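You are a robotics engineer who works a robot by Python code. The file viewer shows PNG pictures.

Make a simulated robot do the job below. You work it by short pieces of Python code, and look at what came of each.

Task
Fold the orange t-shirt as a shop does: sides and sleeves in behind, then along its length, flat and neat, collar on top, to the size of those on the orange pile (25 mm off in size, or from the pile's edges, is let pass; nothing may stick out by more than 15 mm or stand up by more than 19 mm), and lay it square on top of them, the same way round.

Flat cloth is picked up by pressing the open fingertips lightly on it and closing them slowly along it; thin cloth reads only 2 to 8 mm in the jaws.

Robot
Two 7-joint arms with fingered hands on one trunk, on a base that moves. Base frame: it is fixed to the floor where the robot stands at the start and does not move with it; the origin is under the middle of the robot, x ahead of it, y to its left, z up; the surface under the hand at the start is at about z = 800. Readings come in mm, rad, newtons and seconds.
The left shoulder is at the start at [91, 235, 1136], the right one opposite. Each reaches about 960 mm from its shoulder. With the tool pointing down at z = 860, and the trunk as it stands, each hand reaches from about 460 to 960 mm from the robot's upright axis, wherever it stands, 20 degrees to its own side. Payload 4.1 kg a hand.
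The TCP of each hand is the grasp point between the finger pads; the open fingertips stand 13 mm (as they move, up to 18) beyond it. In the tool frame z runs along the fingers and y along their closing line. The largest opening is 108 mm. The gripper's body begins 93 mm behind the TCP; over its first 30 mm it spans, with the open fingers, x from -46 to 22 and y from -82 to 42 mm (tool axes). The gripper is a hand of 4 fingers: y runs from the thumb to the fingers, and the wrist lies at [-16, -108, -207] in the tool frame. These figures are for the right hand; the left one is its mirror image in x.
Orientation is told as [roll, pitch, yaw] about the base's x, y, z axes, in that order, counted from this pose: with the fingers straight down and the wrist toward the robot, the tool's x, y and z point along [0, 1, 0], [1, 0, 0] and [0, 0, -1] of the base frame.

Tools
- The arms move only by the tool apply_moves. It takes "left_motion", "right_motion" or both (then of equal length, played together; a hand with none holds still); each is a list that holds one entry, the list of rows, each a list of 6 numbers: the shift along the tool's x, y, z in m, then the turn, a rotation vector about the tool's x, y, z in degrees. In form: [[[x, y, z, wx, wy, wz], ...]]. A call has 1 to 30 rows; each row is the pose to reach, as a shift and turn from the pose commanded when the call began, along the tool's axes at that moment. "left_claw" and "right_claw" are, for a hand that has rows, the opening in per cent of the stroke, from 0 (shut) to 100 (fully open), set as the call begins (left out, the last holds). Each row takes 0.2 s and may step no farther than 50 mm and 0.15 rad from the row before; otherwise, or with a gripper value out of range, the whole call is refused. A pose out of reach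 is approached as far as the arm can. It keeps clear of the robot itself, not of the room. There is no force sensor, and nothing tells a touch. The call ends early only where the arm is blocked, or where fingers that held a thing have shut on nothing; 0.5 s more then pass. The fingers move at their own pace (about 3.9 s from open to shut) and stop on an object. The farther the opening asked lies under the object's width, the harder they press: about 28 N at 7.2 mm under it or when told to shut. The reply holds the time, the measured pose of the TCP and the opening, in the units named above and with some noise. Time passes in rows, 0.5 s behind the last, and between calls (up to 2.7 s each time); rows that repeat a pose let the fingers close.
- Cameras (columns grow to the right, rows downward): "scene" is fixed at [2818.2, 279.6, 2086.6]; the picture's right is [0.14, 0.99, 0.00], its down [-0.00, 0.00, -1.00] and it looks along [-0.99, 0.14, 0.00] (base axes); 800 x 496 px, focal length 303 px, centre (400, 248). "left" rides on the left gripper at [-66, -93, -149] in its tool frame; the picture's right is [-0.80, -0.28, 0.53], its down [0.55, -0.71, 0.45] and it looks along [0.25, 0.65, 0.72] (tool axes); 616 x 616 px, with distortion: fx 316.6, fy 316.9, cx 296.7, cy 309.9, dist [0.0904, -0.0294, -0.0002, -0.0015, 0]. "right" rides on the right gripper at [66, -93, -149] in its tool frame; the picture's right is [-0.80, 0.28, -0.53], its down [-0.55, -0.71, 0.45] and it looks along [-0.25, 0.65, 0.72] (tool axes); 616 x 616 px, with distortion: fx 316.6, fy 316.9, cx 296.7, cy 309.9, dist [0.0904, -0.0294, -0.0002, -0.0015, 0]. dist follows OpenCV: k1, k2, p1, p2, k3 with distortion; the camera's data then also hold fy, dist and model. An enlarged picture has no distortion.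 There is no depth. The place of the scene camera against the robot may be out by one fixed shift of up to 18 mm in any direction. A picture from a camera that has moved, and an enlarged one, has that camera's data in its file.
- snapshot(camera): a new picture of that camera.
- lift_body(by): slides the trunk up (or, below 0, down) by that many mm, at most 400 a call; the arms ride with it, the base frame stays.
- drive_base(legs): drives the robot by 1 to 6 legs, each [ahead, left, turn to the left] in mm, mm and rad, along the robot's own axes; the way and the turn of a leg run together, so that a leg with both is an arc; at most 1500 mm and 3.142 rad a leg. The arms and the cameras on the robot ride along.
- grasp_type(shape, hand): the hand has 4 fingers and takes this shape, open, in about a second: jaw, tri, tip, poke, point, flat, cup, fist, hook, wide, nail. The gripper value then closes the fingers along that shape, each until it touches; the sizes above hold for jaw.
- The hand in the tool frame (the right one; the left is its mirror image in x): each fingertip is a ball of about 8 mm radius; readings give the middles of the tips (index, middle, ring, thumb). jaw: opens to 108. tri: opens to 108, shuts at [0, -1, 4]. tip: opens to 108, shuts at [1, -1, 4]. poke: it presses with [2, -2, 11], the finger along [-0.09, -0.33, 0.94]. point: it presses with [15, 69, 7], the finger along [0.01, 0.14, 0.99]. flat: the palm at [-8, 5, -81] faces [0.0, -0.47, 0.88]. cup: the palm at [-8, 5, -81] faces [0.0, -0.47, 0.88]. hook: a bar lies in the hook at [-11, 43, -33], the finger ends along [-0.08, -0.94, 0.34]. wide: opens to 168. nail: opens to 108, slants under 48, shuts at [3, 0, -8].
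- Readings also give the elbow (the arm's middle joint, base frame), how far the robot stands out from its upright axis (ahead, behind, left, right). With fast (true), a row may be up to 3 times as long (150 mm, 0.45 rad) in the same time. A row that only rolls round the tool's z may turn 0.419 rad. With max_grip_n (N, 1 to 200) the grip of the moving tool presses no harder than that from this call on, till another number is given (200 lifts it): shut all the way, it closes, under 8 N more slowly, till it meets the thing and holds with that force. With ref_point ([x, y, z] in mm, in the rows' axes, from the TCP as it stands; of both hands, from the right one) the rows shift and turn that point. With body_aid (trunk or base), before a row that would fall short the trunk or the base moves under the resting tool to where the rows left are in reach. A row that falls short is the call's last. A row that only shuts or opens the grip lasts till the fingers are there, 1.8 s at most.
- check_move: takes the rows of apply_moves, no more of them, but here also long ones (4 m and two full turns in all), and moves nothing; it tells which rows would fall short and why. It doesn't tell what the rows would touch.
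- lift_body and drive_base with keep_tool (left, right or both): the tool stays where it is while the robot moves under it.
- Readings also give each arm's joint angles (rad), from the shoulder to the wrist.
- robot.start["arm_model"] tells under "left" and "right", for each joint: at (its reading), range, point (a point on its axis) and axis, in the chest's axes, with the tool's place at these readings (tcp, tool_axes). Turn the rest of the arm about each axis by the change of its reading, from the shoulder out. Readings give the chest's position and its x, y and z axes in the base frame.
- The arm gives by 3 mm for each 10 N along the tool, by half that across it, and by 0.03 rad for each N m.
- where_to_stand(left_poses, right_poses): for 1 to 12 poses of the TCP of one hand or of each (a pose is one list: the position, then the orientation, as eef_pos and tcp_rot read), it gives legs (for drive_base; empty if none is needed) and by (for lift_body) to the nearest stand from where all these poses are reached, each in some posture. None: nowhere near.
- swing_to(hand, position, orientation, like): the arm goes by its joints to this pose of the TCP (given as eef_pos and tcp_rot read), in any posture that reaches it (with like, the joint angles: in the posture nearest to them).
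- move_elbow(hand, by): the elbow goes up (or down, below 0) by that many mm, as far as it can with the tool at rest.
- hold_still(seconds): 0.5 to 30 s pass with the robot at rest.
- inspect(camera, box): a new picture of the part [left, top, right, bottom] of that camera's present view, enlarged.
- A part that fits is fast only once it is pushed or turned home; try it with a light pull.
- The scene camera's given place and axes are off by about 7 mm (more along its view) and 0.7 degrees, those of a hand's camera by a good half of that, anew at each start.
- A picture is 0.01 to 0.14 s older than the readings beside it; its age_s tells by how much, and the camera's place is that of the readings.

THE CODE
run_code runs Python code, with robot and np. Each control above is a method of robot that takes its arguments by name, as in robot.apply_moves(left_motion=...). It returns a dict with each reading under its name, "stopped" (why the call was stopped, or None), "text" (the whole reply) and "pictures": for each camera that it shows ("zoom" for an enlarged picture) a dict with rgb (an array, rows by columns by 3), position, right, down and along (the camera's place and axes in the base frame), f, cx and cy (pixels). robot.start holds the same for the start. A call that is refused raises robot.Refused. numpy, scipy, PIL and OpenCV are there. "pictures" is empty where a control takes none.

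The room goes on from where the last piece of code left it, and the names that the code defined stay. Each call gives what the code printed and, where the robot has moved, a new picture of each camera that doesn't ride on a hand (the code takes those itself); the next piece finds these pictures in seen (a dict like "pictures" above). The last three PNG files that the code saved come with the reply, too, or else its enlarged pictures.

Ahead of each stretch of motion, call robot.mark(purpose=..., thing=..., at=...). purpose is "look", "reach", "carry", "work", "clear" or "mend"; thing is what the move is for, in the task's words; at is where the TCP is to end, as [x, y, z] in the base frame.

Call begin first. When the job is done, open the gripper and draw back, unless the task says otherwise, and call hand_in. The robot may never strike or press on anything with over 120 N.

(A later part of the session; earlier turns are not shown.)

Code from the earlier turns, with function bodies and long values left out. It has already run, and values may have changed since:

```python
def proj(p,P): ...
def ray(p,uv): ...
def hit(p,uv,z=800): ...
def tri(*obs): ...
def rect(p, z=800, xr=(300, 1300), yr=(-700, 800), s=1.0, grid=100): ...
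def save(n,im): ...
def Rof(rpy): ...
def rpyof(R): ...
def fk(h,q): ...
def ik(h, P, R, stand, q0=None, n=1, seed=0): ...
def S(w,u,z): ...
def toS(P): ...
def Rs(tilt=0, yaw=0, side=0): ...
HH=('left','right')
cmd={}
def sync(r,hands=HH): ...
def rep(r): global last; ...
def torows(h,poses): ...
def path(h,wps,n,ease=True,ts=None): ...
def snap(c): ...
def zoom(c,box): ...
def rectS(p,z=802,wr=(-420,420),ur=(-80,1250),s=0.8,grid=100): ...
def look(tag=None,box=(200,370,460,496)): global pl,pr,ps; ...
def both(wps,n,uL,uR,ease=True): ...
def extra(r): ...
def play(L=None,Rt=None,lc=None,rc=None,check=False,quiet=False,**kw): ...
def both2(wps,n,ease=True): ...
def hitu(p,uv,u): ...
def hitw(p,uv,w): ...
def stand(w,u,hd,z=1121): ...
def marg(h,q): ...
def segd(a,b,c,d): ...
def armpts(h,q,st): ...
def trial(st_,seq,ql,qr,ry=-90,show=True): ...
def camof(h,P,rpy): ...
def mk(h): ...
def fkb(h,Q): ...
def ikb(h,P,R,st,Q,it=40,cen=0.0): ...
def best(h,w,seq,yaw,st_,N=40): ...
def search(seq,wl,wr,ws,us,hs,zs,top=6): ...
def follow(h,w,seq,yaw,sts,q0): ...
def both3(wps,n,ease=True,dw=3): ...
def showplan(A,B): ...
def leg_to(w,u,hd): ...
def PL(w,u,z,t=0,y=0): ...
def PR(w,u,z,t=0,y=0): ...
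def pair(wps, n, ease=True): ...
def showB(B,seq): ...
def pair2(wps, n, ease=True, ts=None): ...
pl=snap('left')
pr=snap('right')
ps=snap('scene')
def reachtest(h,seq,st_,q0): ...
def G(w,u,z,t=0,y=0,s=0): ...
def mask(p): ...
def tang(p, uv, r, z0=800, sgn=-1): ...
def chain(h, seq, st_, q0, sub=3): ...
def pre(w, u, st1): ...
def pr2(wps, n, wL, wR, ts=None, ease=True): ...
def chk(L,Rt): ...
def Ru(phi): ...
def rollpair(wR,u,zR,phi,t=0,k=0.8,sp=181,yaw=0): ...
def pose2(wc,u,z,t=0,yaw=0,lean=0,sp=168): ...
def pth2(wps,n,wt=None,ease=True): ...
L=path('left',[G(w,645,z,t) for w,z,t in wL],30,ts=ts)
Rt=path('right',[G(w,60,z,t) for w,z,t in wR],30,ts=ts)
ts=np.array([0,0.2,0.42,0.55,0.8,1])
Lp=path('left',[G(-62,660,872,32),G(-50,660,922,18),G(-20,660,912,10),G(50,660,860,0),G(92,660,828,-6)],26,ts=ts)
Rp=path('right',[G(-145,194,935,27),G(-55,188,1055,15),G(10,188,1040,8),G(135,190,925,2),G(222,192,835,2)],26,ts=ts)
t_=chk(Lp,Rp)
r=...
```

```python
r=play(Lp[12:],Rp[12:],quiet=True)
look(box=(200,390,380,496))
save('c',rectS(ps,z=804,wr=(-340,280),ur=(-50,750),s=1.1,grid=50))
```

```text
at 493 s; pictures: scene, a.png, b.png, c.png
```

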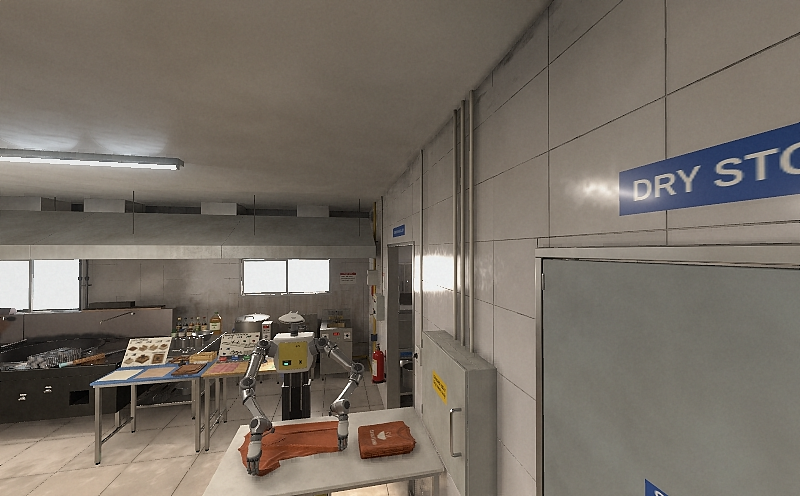

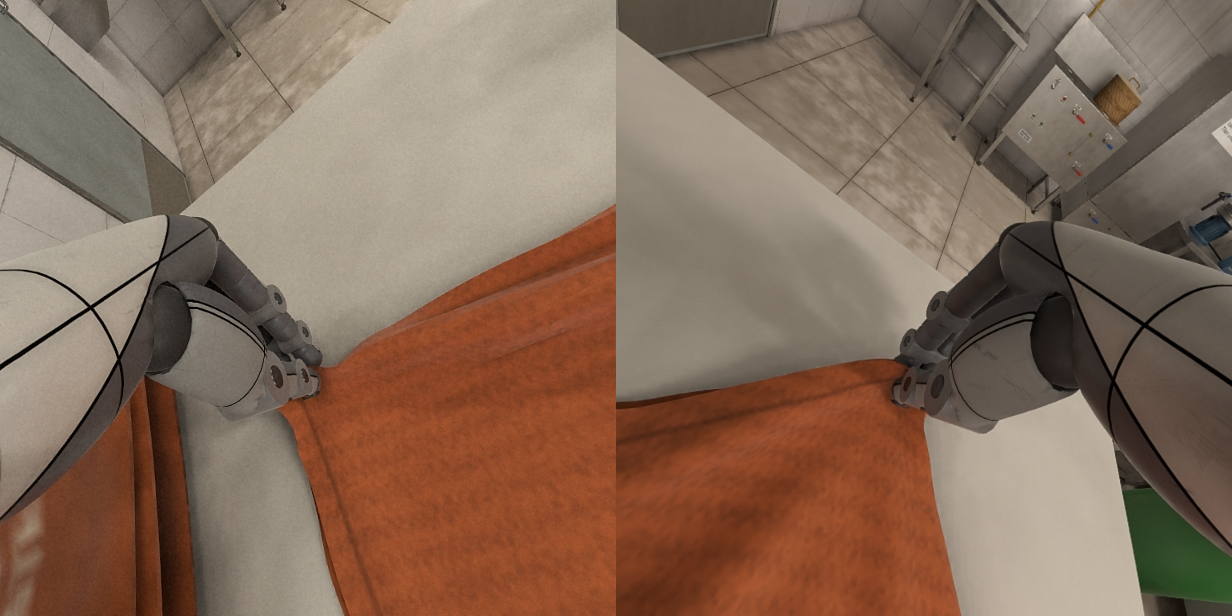

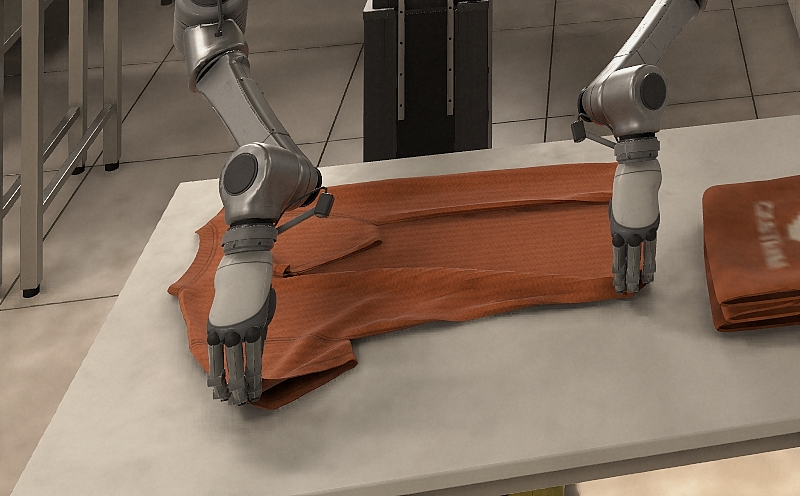

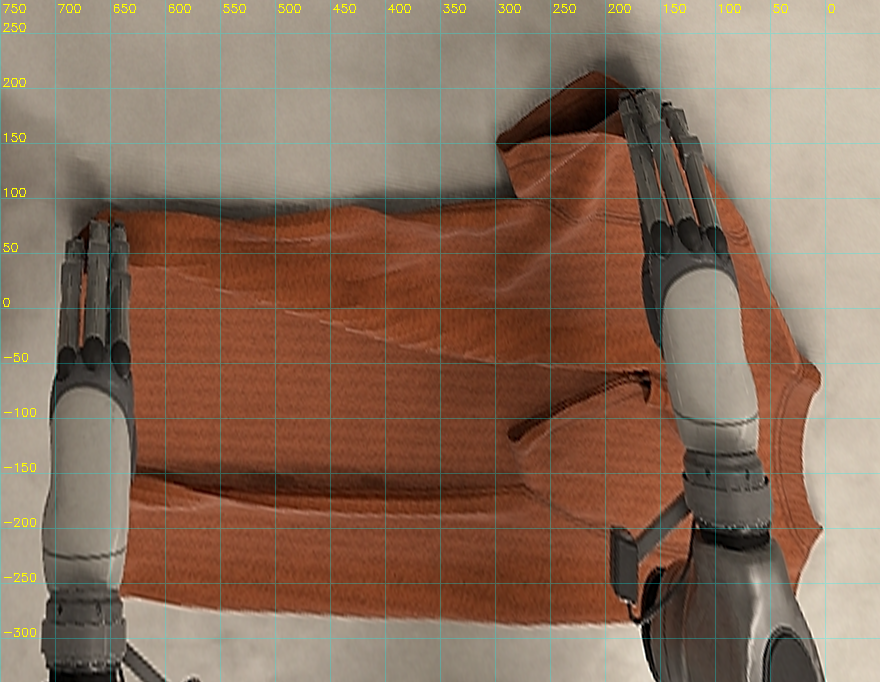

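```python
robot.mark(purpose='work',thing='orange t-shirt, fold the second side and sleeve behind',at=[float(x) for x in S(-203,203,837)])
ts=np.array([0,0.24,0.5,0.77,1])
Lp=path('left',[G(70,661,866,4),G(20,663,880,20),G(-35,664,860,35),G(-54,665,835,42)],25,ts=ts)
Rp=path('right',[G(160,194,945,5),G(10,197,1012,17),G(-138,200,950,29),G(-203,203,838,35)],25,ts=ts)
t_=chk(Lp,Rp);print(t_)
if t_.startswith('every'):
    r=play(Lp,Rp,quiet=True)
    look(box=(215,400,365,490))
    save('c',np.vstack([rectS(ps,z=806,wr=(-340,100),ur=(-50,750),s=1.2,grid=50)]))
```

```text
every row is in reach
at 499 s; pictures: scene, a.png, b.png, c.png
```

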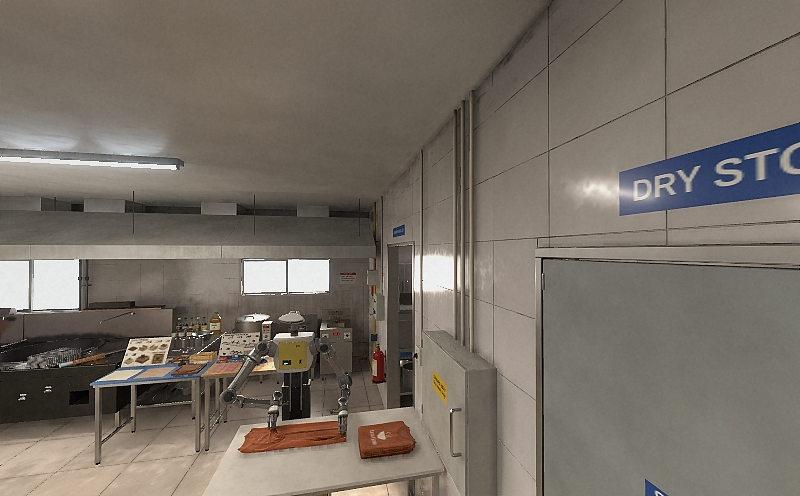

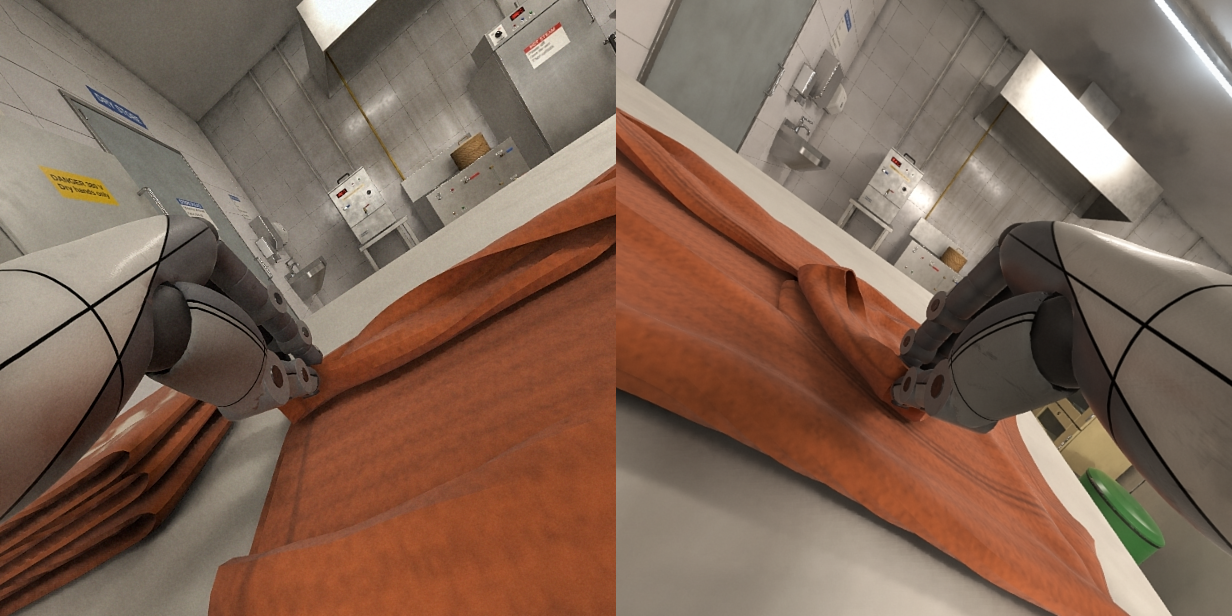

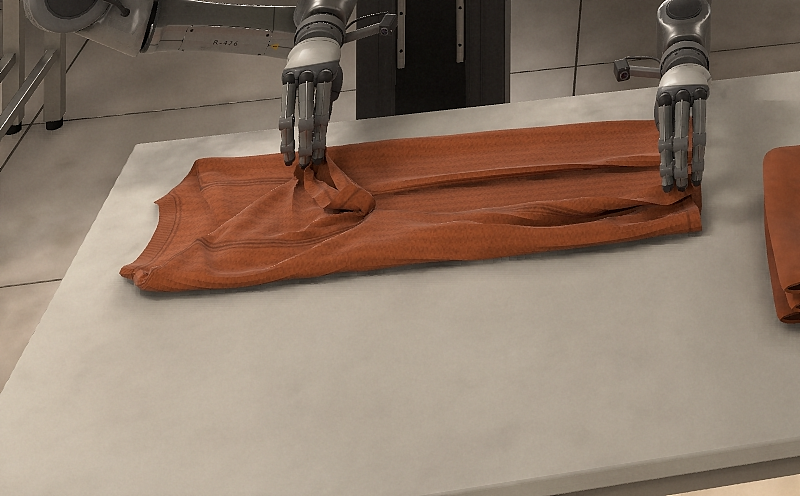

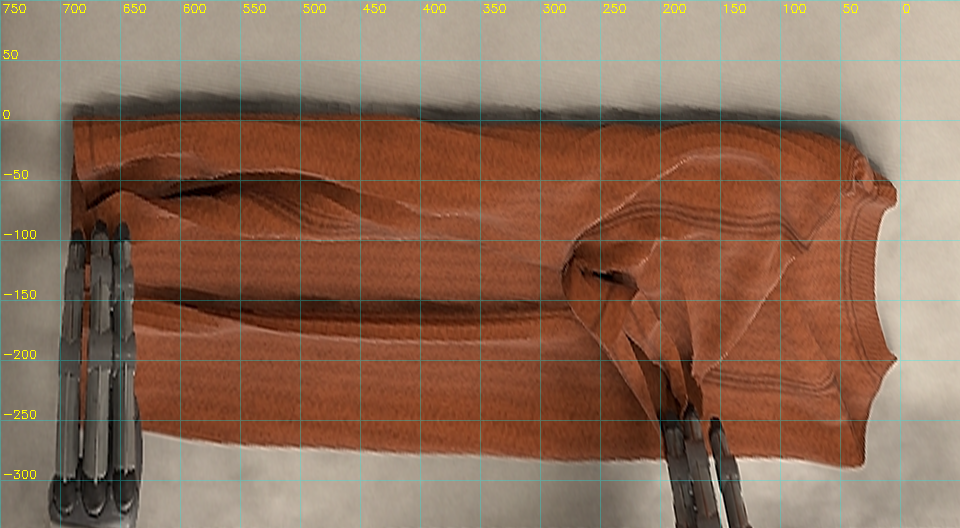

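```python
M=mask(pr)
for x in range(0,500,60):
    ys=np.where(M[:,x])[0];y=ys.max()
    if y<612: print('R edgeA',tang(pr,(x,y+0.5),8))
M=mask(ps)
for x in range(150,700,45):
    ys=np.where(M[:,x])[0]
    print('S',x,'B',tang(ps,(x,ys.max()+.5),9,sgn=1),'A',tang(ps,(x,ys[ys>105].min()-.5),8))
save('a',zoom('scene',[232,418,292,460])['rgb'])
```

```text
R edgeA (-264.1, 304)
R edgeA (-264.0, 285)
R edgeA (-263.7, 264)
R edgeA (-265.5, 240)
R edgeA (-265.7, 213)
R edgeA (-267.6, 183)
R edgeA (-271.0, 152)
R edgeA (-270.9, 117)
S 150 B (-19.2, 51) A (-104.5, 23)
S 195 B (-10.2, 102) A (-272.2, 31)
S 240 B (-5.1, 153) A (-269.7, 88)
S 285 B (-7.5, 202) A (-269.6, 145)
S 330 B (-8.0, 252) A (-269.5, 202)
S 375 B (-4.7, 304) A (-269.4, 260)
S 420 B (-7.2, 355) A (-269.3, 318)
S 465 B (0.1, 408) A (-264.2, 378)
S 510 B (1.5, 460) A (-264.1, 437)
S 555 B (1.0, 513) A (-259.0, 498)
S 600 B (2.5, 567) A (-256.3, 558)
S 645 B (2.0, 621) A (-248.6, 620)
S 690 B (-0.5, 675) A (-240.8, 681)
at 499 s; pictures: a.png
```

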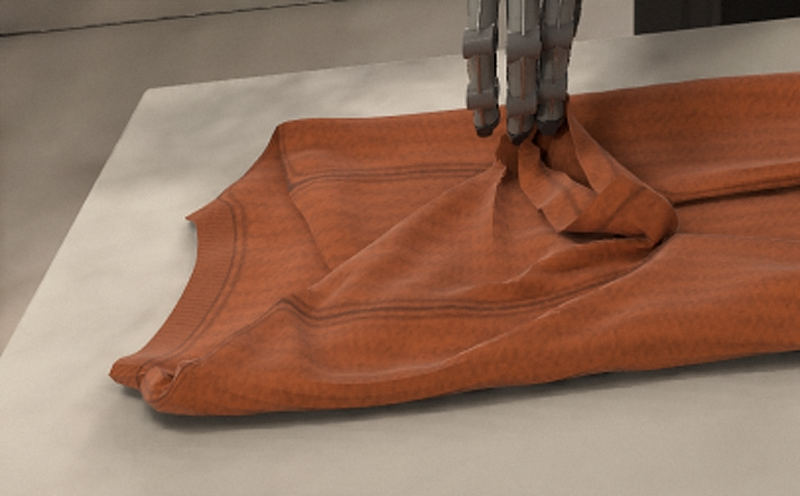

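```python
Lp=path('left',[G(-48,665,835,42)],3);Rp=path('right',[G(-186,195,837,35)],3)
r=play(Lp,Rp,quiet=True)
robot.mark(purpose='clear',thing='orange t-shirt, second side fold',at=[float(x) for x in S(-205,197,905)])
ts=np.array([0,.3,.6,1])
Lp=path('left',[G(-68,665,850,32),G(-105,665,852,15),G(-150,668,935,8)],11,ts=ts)
Rp=path('right',[G(-203,196,846,20),G(-232,198,840,3),G(-205,200,905,0)],11,ts=ts)
Lc=[cmd['left']]*2+Lp;Rc=[cmd['right']]*2+Rp
t_=chk(Lc,Rc);print(t_)
if t_.startswith('every'):
    r=play(Lc,Rc,lc=20,rc=18,quiet=True)
    look(box=(215,400,365,490))
    save('c',zoom('scene',[232,418,292,460])['rgb'])
```

```text
every row is in reach
at 505 s; pictures: scene, a.png, b.png, c.png
```

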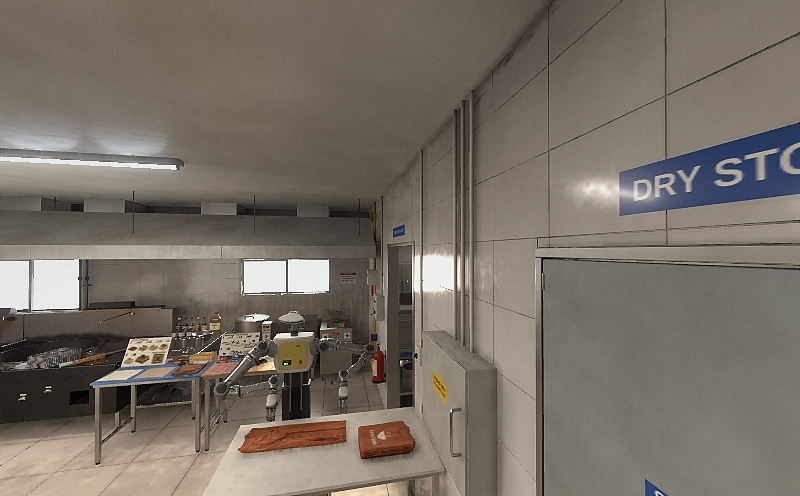

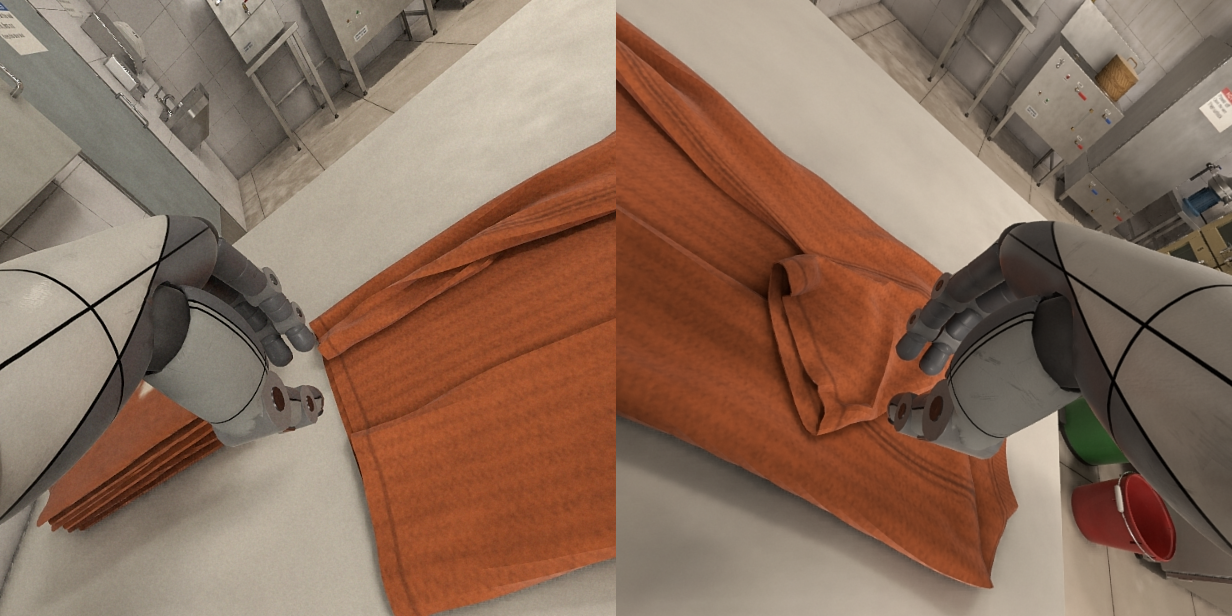

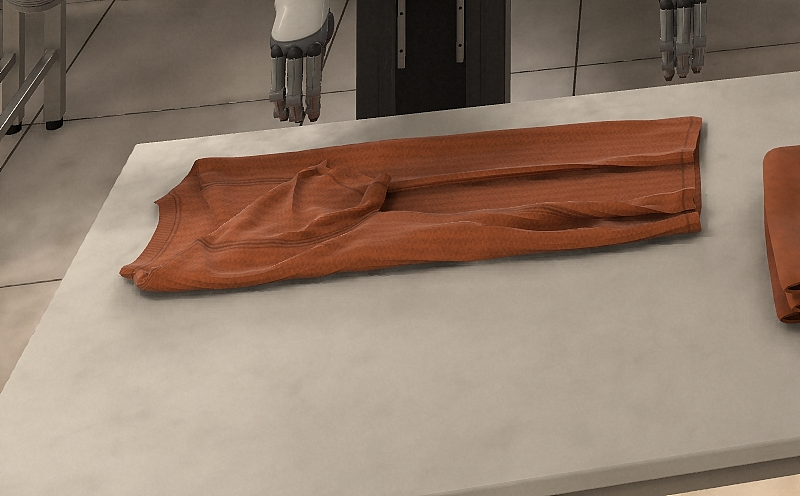

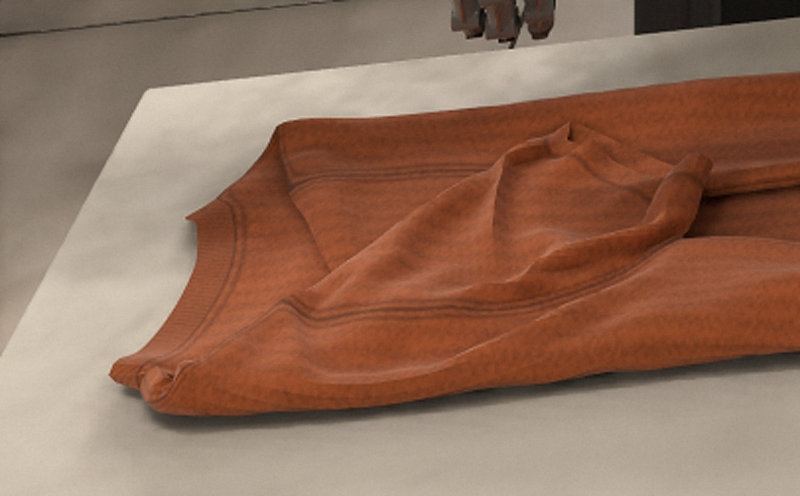

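```python
save('a',np.hstack([rectS(pl,z=815,wr=(-280,40),ur=(380,740),s=1.8,grid=50),rectS(pr,z=818,wr=(-280,40),ur=(100,460),s=1.8,grid=50)]))
save('b',zoom('scene',[300,415,355,452])['rgb']);save('c',zoom('left',[290,130,616,456])['rgb'])
```

```text
at 505 s; pictures: a.png, b.png, c.png
```

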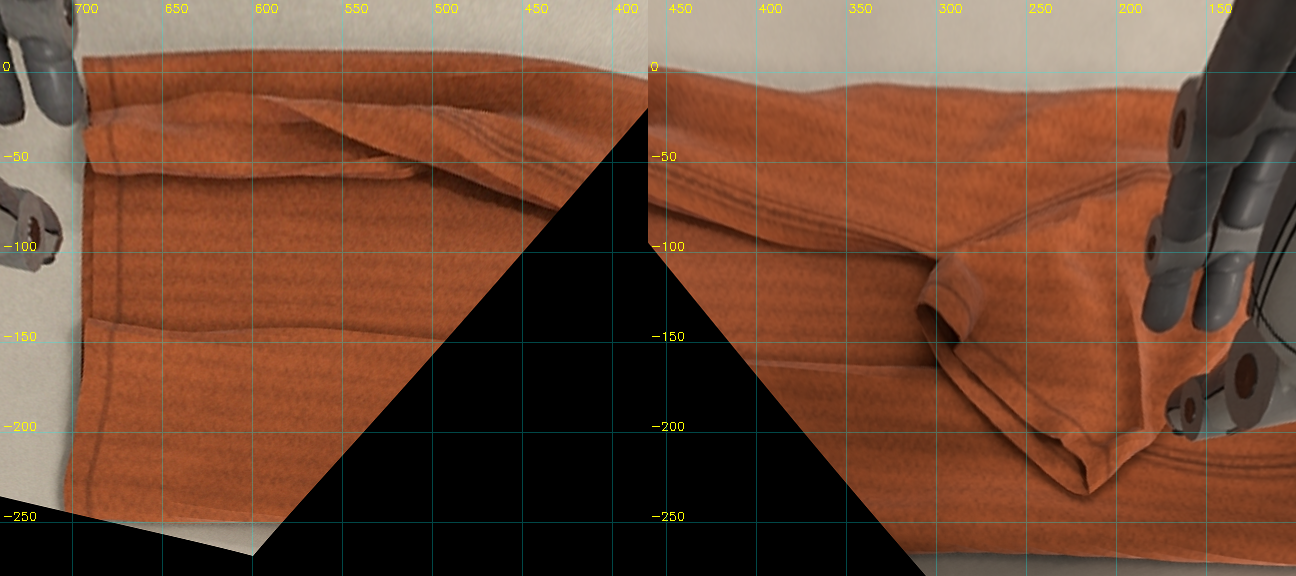

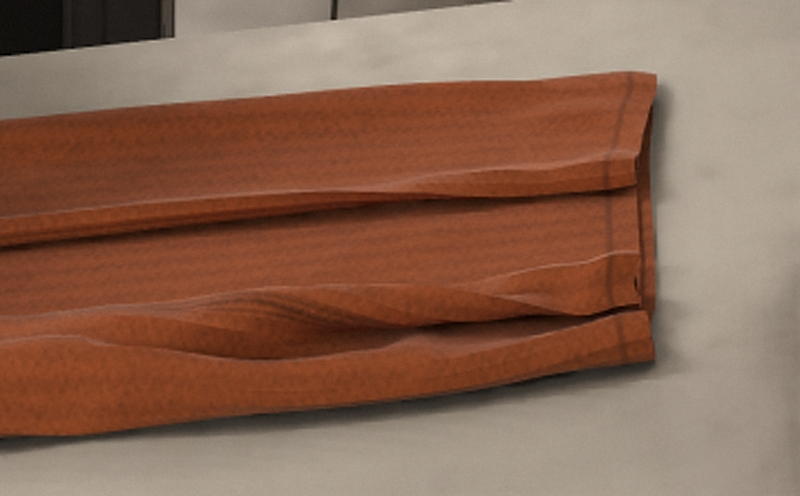

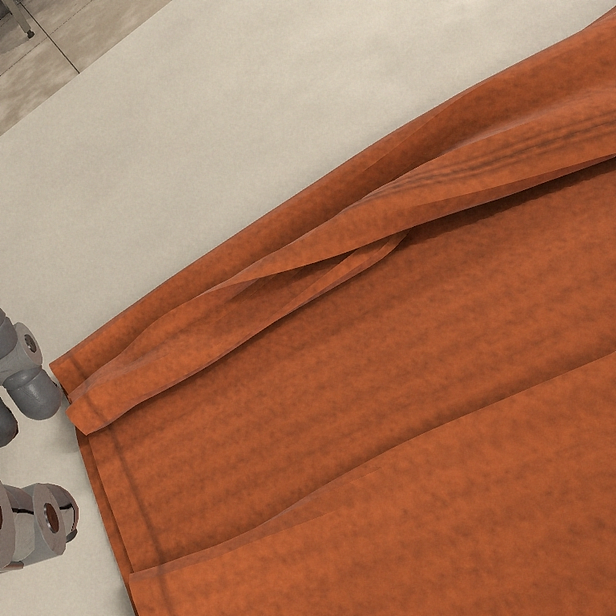

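```python
pl=snap('left');pr=snap('right');ps=snap('scene')
from PIL import Image
a=rectS(pl,z=810,wr=(-360,120),ur=(-60,820),s=1.2,grid=50)
b=rectS(pr,z=810,wr=(-360,120),ur=(-60,820),s=1.2,grid=50)
print(type(a))
save('a',a);save('b',b)
save('c',np.hstack([pl['rgb'],pr['rgb']]))
```

```text
<class 'numpy.ndarray'>
at 505 s; pictures: a.png, b.png, c.png
```

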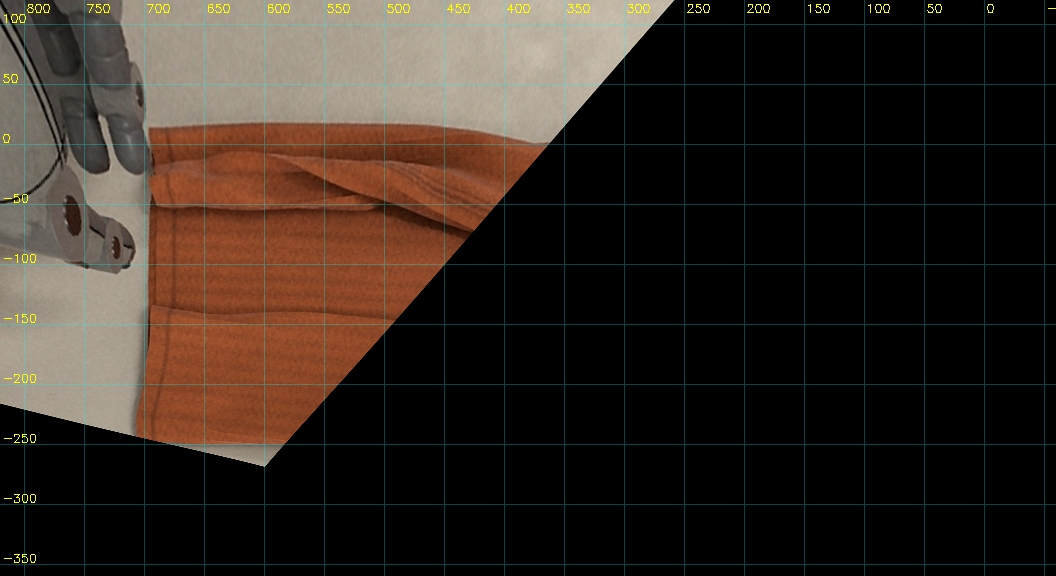

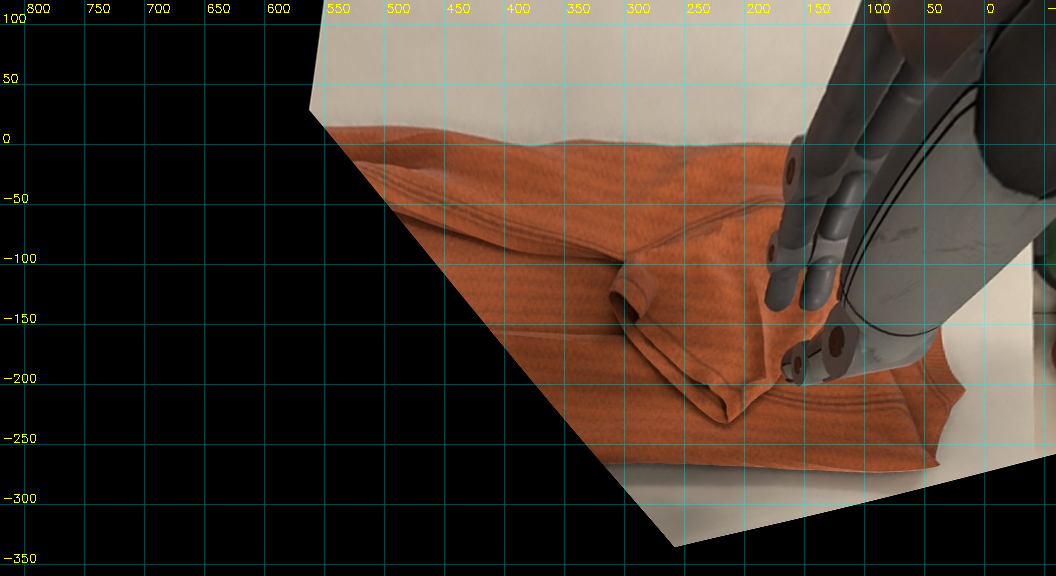

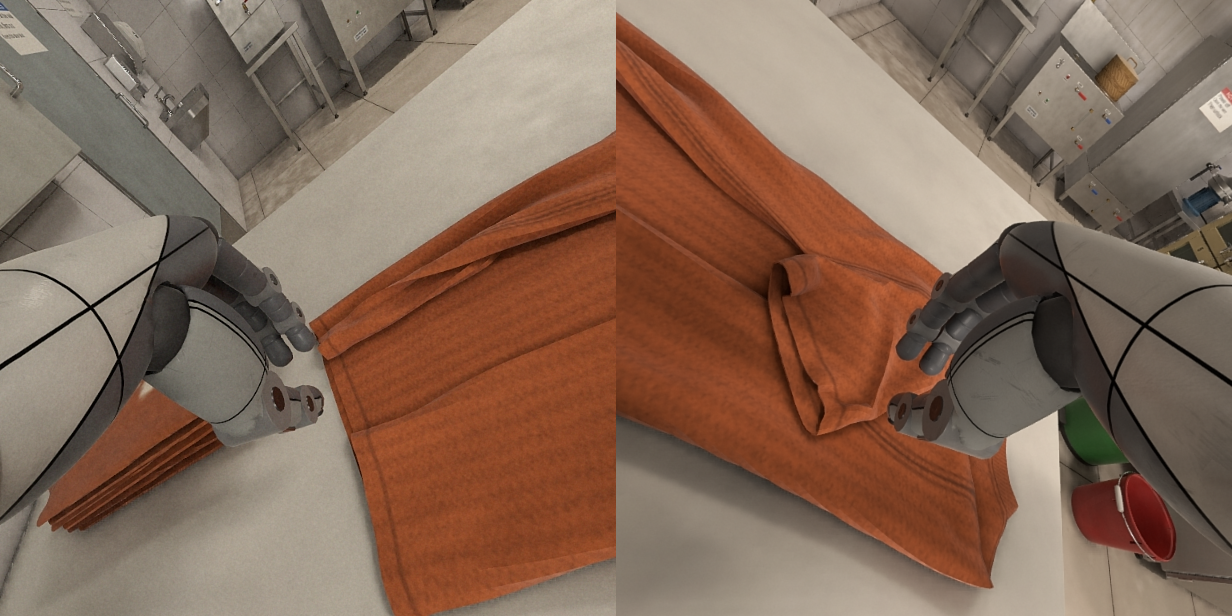

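```python
z1=zoom('left',[290,230,470,410]); z2=zoom('left',[420,130,616,326]); z3=zoom('right',[120,220,300,460])
save('a',z1['rgb']);save('b',z2['rgb']);save('c',z3['rgb'])
```

```text
at 505 s; pictures: a.png, b.png, c.png
```

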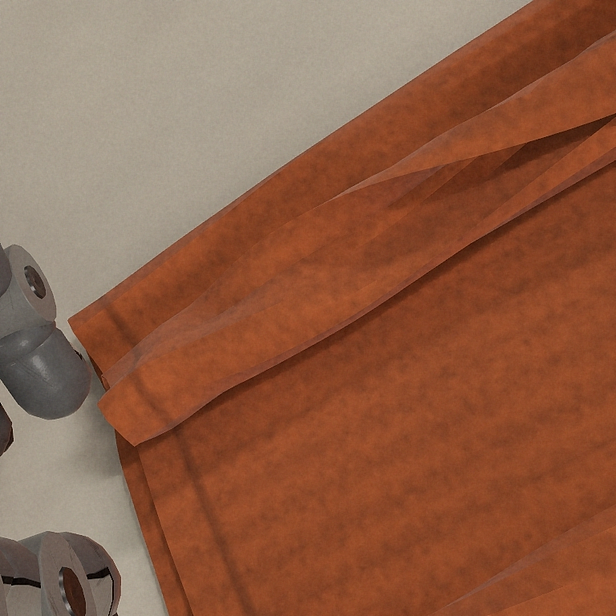

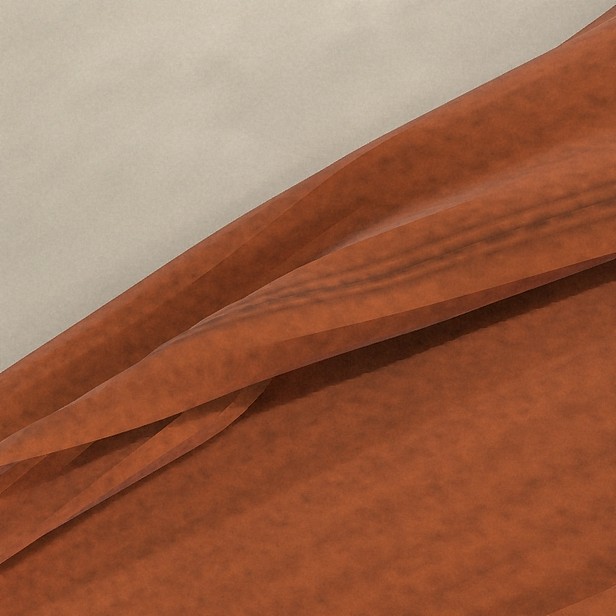

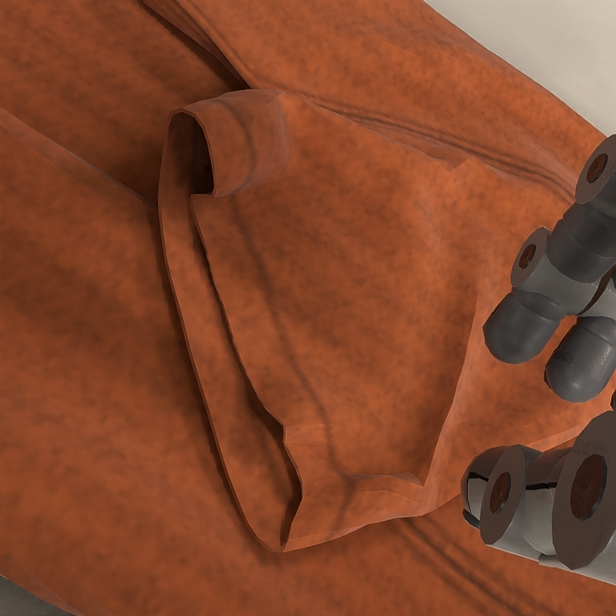

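```python
robot.mark(purpose='mend',thing='orange t-shirt: stroke the rolled flap and sleeve corner flat',at=[float(x) for x in S(-130,645,826)])
Lw=[G(-30,650,885,4),G(2,645,842,0),G(-8,645,827,0),G(-70,645,826,0),G(-130,645,826,0),G(-165,665,915,6)]
Rw=[G(-160,225,875),G(-135,250,845),G(-133,265,833),G(-133,305,832),G(-135,350,832),G(-195,300,905)]
ts=[0.22,0.36,0.44,0.62,0.80,1.0]
L=path('left',Lw,24,ease=False,ts=ts);Rt=path('right',Rw,24,ease=False,ts=ts)
print(chk(L,Rt))
print(type(L),len(L))
```

```text
Traceback (most recent call last):
  File "code164", line 5, in <module>
    L=path('left',Lw,24,ease=False,ts=ts);Rt=path('right',Rw,24,ease=False,ts=ts)
  File "code8", line 43, in path
    f=PchipInterpolator(ts,P,axis=0) if len(W)>2 else (lambda x:P[0]+np.outer(x,P[1]-P[0]))
      ~~~~~~~~~~~~~~~~~^^^^^^^^^^^^^
ValueError: The length of `y` along `axis`=0 doesn't match the length of `x`
at 505 s; pictures: none, as the robot has not moved
```

```python
ts=[0,0.22,0.36,0.44,0.62,0.80,1.0]
L=path('left',Lw,24,ease=False,ts=ts);Rt=path('right',Rw,24,ease=False,ts=ts)
print(chk(L,Rt))
print(type(L),len(L))
for a_,b_ in zip(L,Rt): print(np.round(toS(a_[0])),np.round(toS(b_[0])))
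```

```text
every row is in reach
<class 'list'> 24
[-120.  664.  927.] [-196.  204.  901.]
[-94. 660. 918.] [-187.  208.  896.]
[-70. 656. 909.] [-179.  212.  890.]
[-50. 653. 899.] [-170.  218.  884.]
[-34. 651. 888.] [-162.  223.  877.]
[-20. 649. 876.] [-154.  230.  869.]
[ -8. 647. 862.] [-144.  237.  860.]
[  0. 646. 849.] [-137.  245.  850.]
[  2. 645. 838.] [-134.  253.  842.]
[ -4. 645. 829.] [-133.  260.  835.]
[-12. 645. 827.] [-133.  269.  833.]
[-24. 645. 826.] [-133.  278.  832.]
[-40. 645. 826.] [-133.  287.  832.]
[-56. 645. 826.] [-133.  296.  832.]
[-72. 645. 826.] [-133.  306.  832.]
[-87. 645. 826.] [-133.  318.  832.]
[-102.  645.  826.] [-133.  332.  832.]
[-116.  645.  826.] [-133.  344.  832.]
[-128.  645.  826.] [-135.  350.  832.]
[-138.  646.  829.] [-138.  349.  835.]
[-146.  649.  842.] [-148.  343.  845.]
[-154.  653.  862.] [-161.  333.  862.]
[-160.  659.  887.] [-177.  319.  882.]
[-165.  665.  915.] [-195.  300.  905.]
at 505 s; pictures: scene
```

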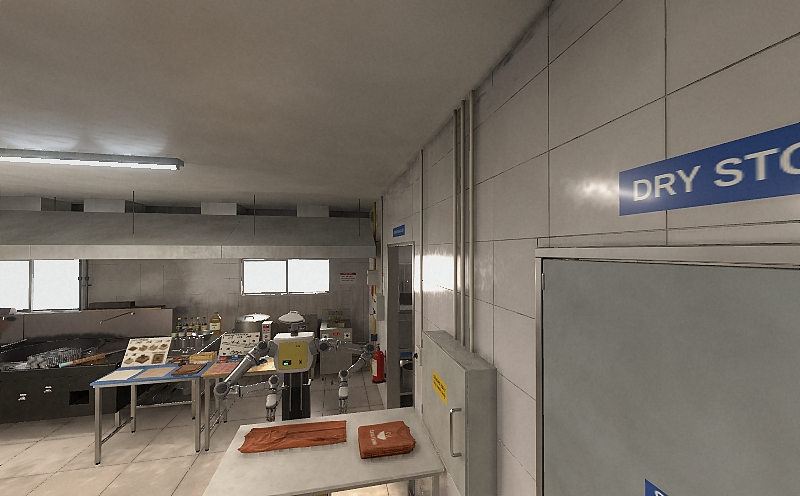

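```python
r=play(L,Rt,lc=10,rc=10)
pl=snap('left');pr=snap('right');ps=snap('scene')
a=rectS(pl,z=810,wr=(-360,120),ur=(-60,820),s=1.2,grid=50)
b=rectS(pr,z=810,wr=(-360,120),ur=(-60,820),s=1.2,grid=50)
save('a',np.vstack([a,b]));save('c',np.hstack([pl['rgb'],pr['rgb']]))
z=zoom('scene',[230,400,370,470]);save('b',z['rgb'])
```

```text
t 510.1 stopped None base [149.9, -224.6, 0.058] chest z 1281.8
left S [-165.5  664.1  915.9] err [-0.5 -0.9  0.9] rot [0.0, -0.108, 0.065] w 12.2 elbow [219.0, 396.0, 1209.0]
   tips [[-8.4, 12.7, 4.5], [10.2, 12.6, 4.1], [28.0, 13.3, 0.1], [-0.7, -13.1, 3.1]] q [0.066, 1.433, -0.792, 2.342, 0.103, -0.895, 1.426]
right S [-196.   300.1  905. ] err [-1.   0.1  0. ] rot [0.003, -0.002, 0.061] w 10.5 elbow [542.0, -540.0, 1053.0]
   tips [[8.0, 12.9, 5.1], [-10.2, 12.8, 3.7], [-27.6, 13.0, 0.1], [0.4, -13.2, 3.3]] q [0.836, 0.452, -1.487, 2.269, 0.201, -1.878, 1.78]
at 510 s; pictures: scene, a.png, c.png, b.png
```

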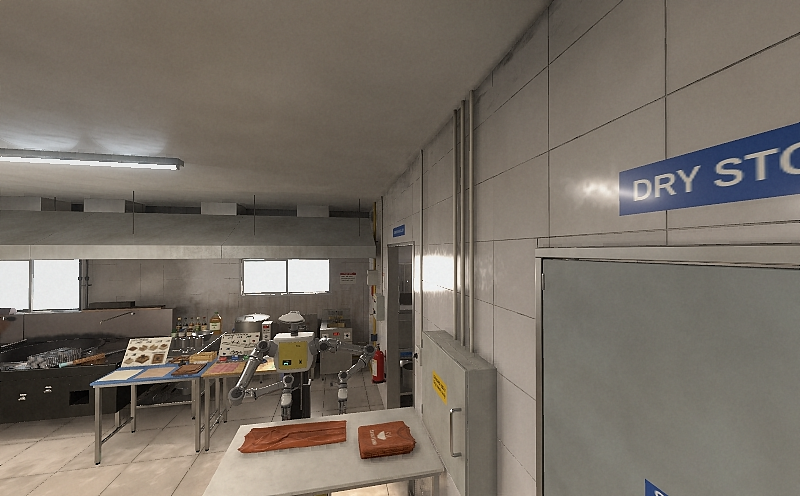

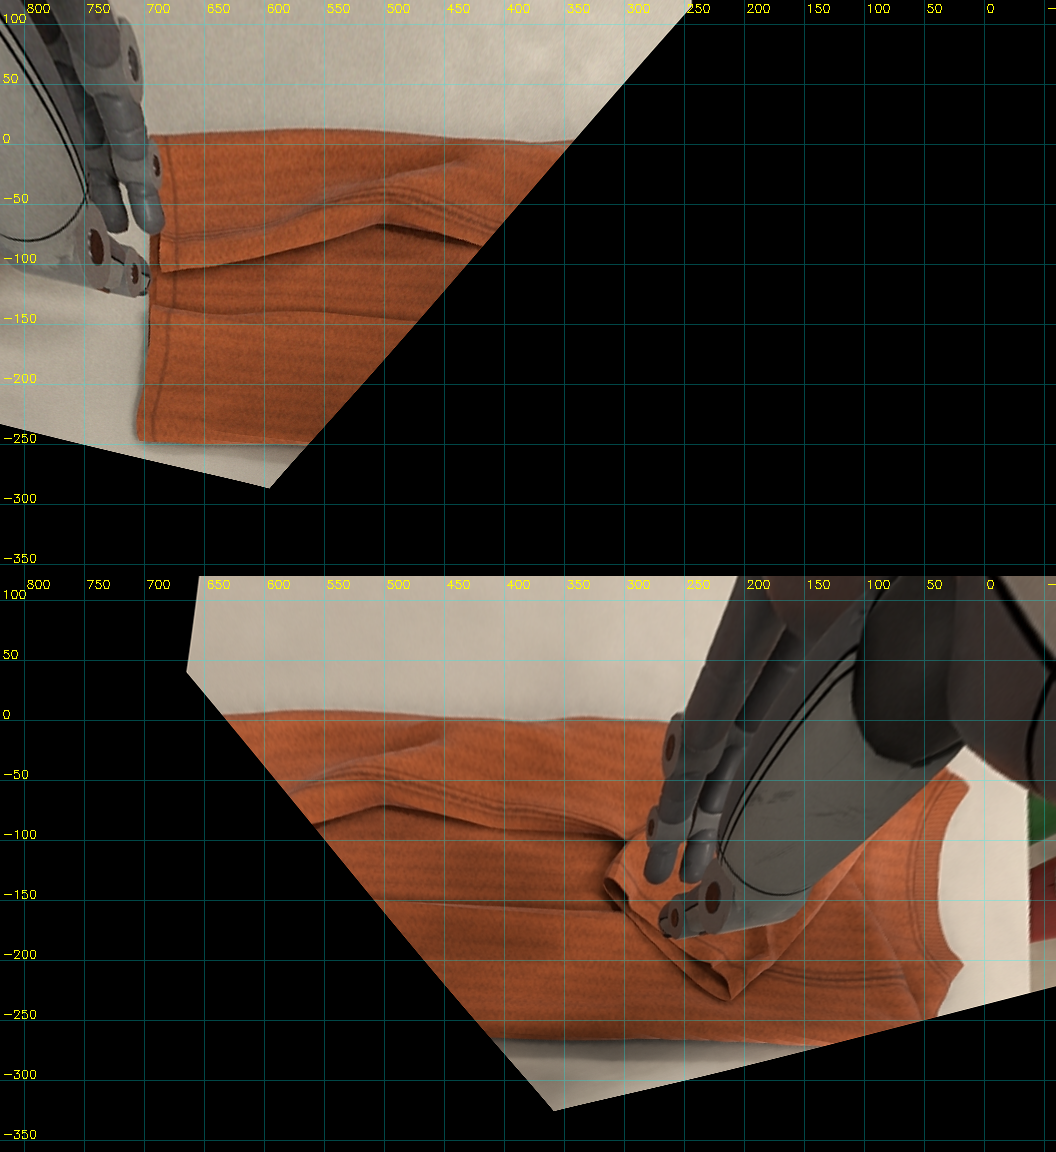

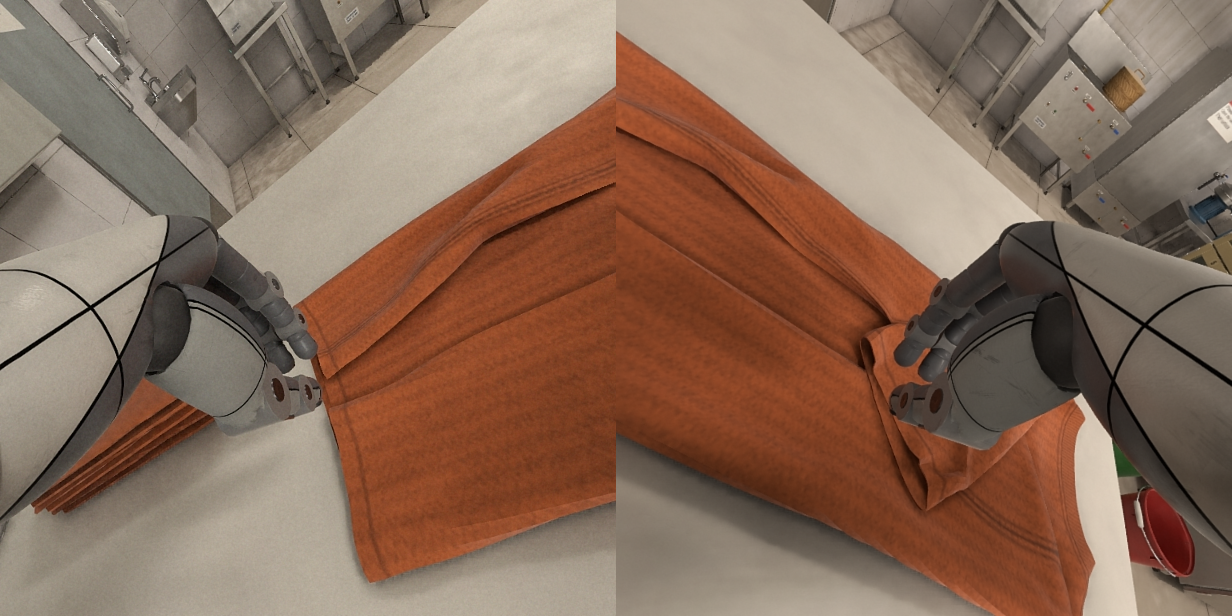

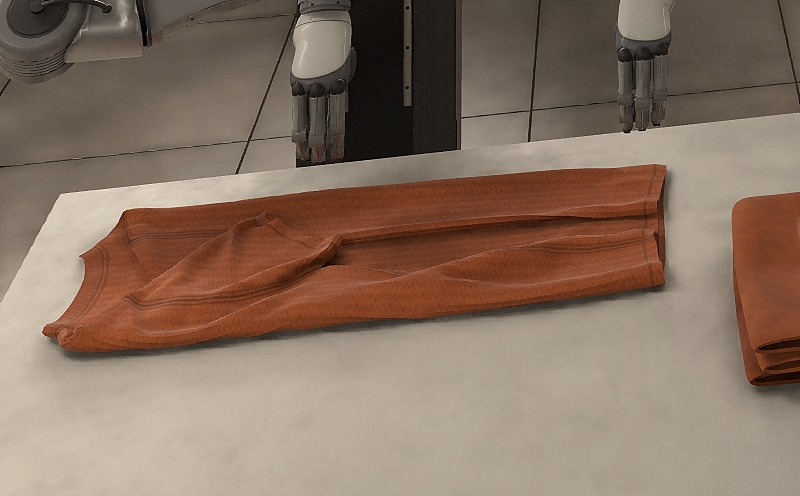

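```python
z=zoom('scene',[230,425,290,462]);save('a',z['rgb'])
z=zoom('scene',[285,415,350,455]);save('b',z['rgb'])
z=zoom('right',[380,360,520,616]);save('c',z['rgb'])
```

```text
at 510 s; pictures: a.png, b.png, c.png
```

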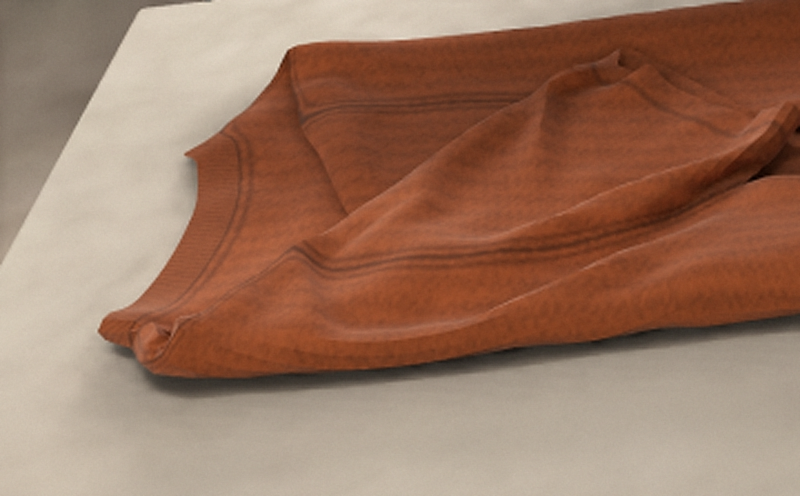

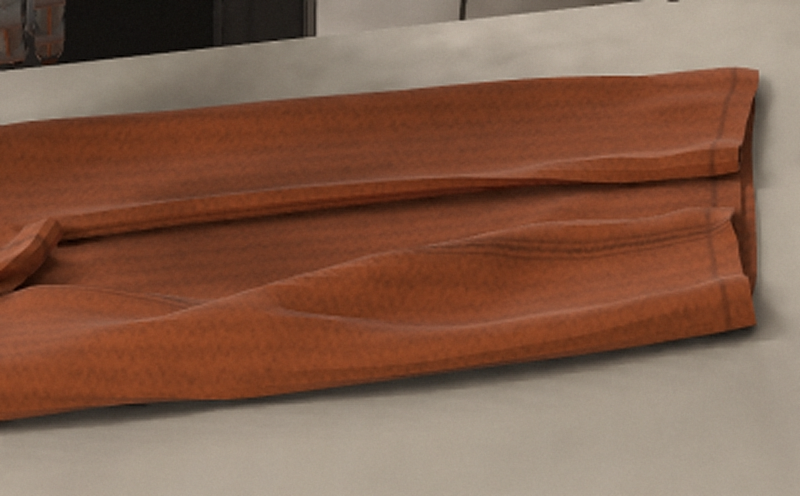

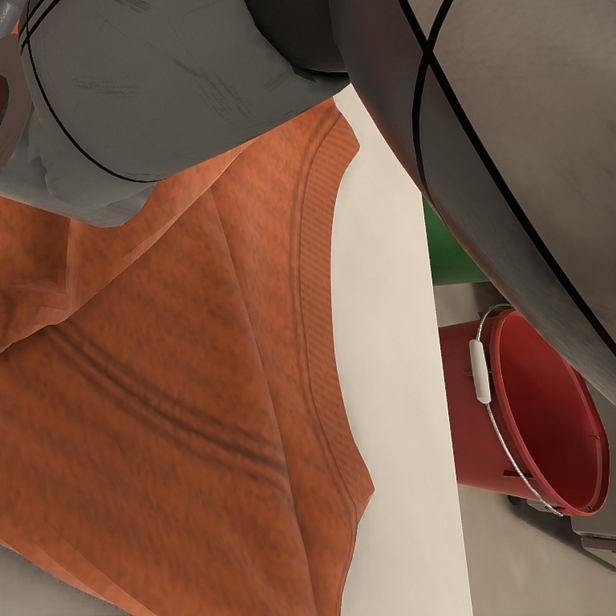

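```python
Lw=[G(-60,560,895,4),G(0,503,850,0),G(-10,497,829,0),G(-70,497,826,0),G(-130,497,826,0),G(-165,540,915,6)]
ts=[0,0.22,0.38,0.46,0.63,0.80,1.0]
L=path('left',Lw,22,ease=False,ts=ts)
print(chk(L,None))
for a_ in L: print(np.round(toS(a_[0])))
```

```text
Traceback (most recent call last):
  File "code168", line 4, in <module>
    print(chk(L,None))
          ~~~^^^^^^^^
  File "code121", line 3, in chk
    t=robot.check_move(left_motion=[torows('left',L)],right_motion=[torows('right',Rt)])['text'];return t.split('\n')[0][:230]
                                                                    ~~~~~~^^^^^^^^^^^^
  File "code8", line 14, in torows
    return [[*map(float,Rr.T@(p-p0)/1000),*map(float,np.degrees(Rot.from_matrix(Rr.T@R).as_rotvec()))] for p,R in poses]
                                                                                                                  ^^^^^
TypeError: 'NoneType' object is not iterable
at 510 s; pictures: none, as the robot has not moved
```

```python
def chk(L=None,Rt=None):
    kw={}
    if L is not None: kw['left_motion']=[torows('left',L)]
    if Rt is not None: kw['right_motion']=[torows('right',Rt)]
    return robot.check_move(**kw)['text'].split('\n')[0][:260]
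c=chk(L,None);print(c)
if c.startswith('every'):
    robot.mark(purpose='mend',thing='orange t-shirt: stroke the hump in the far flap flat',at=[float(x) for x in S(-130,497,826)])
    r=play(L,None)
    pl=snap('left');pr=snap('right');ps=snap('scene')
    a=rectS(pl,z=810,wr=(-360,120),ur=(-60,820),s=1.2,grid=50)
    b=rectS(pr,z=810,wr=(-360,120),ur=(-60,820),s=1.2,grid=50)
    save('a',np.vstack([a,b]));save('c',np.hstack([pl['rgb'],pr['rgb']]))
    z=zoom('scene',[230,400,370,470]);save('b',z['rgb'])
```

```text
every row is in reach
t 515.1 stopped None base [149.9, -224.6, 0.058] chest z 1282.1
left S [-165.6  540.1  915.6] err [-0.6  0.1  0.6] rot [0.003, -0.105, 0.065] w 12.2 elbow [295.0, 348.0, 1104.0]
   tips [[-8.4, 12.7, 4.5], [10.2, 12.6, 4.1], [28.0, 13.3, 0.1], [-0.7, -13.1, 3.1]] q [0.307, 1.101, -1.009, 2.45, 0.04, -1.353, 1.391]
right S [-195.3  300.2  904.9] err [-0.3  0.2 -0.1] rot [0.002, 0.002, 0.061] w 10.5 elbow [543.0, -539.0, 1054.0]
   tips [[8.0, 12.9, 5.1], [-10.2, 12.8, 3.7], [-27.6, 13.0, 0.1], [0.4, -13.2, 3.3]] q [0.836, 0.45, -1.487, 2.269, 0.202, -1.881, 1.78]
at 515 s; pictures: scene, a.png, c.png, b.png
```

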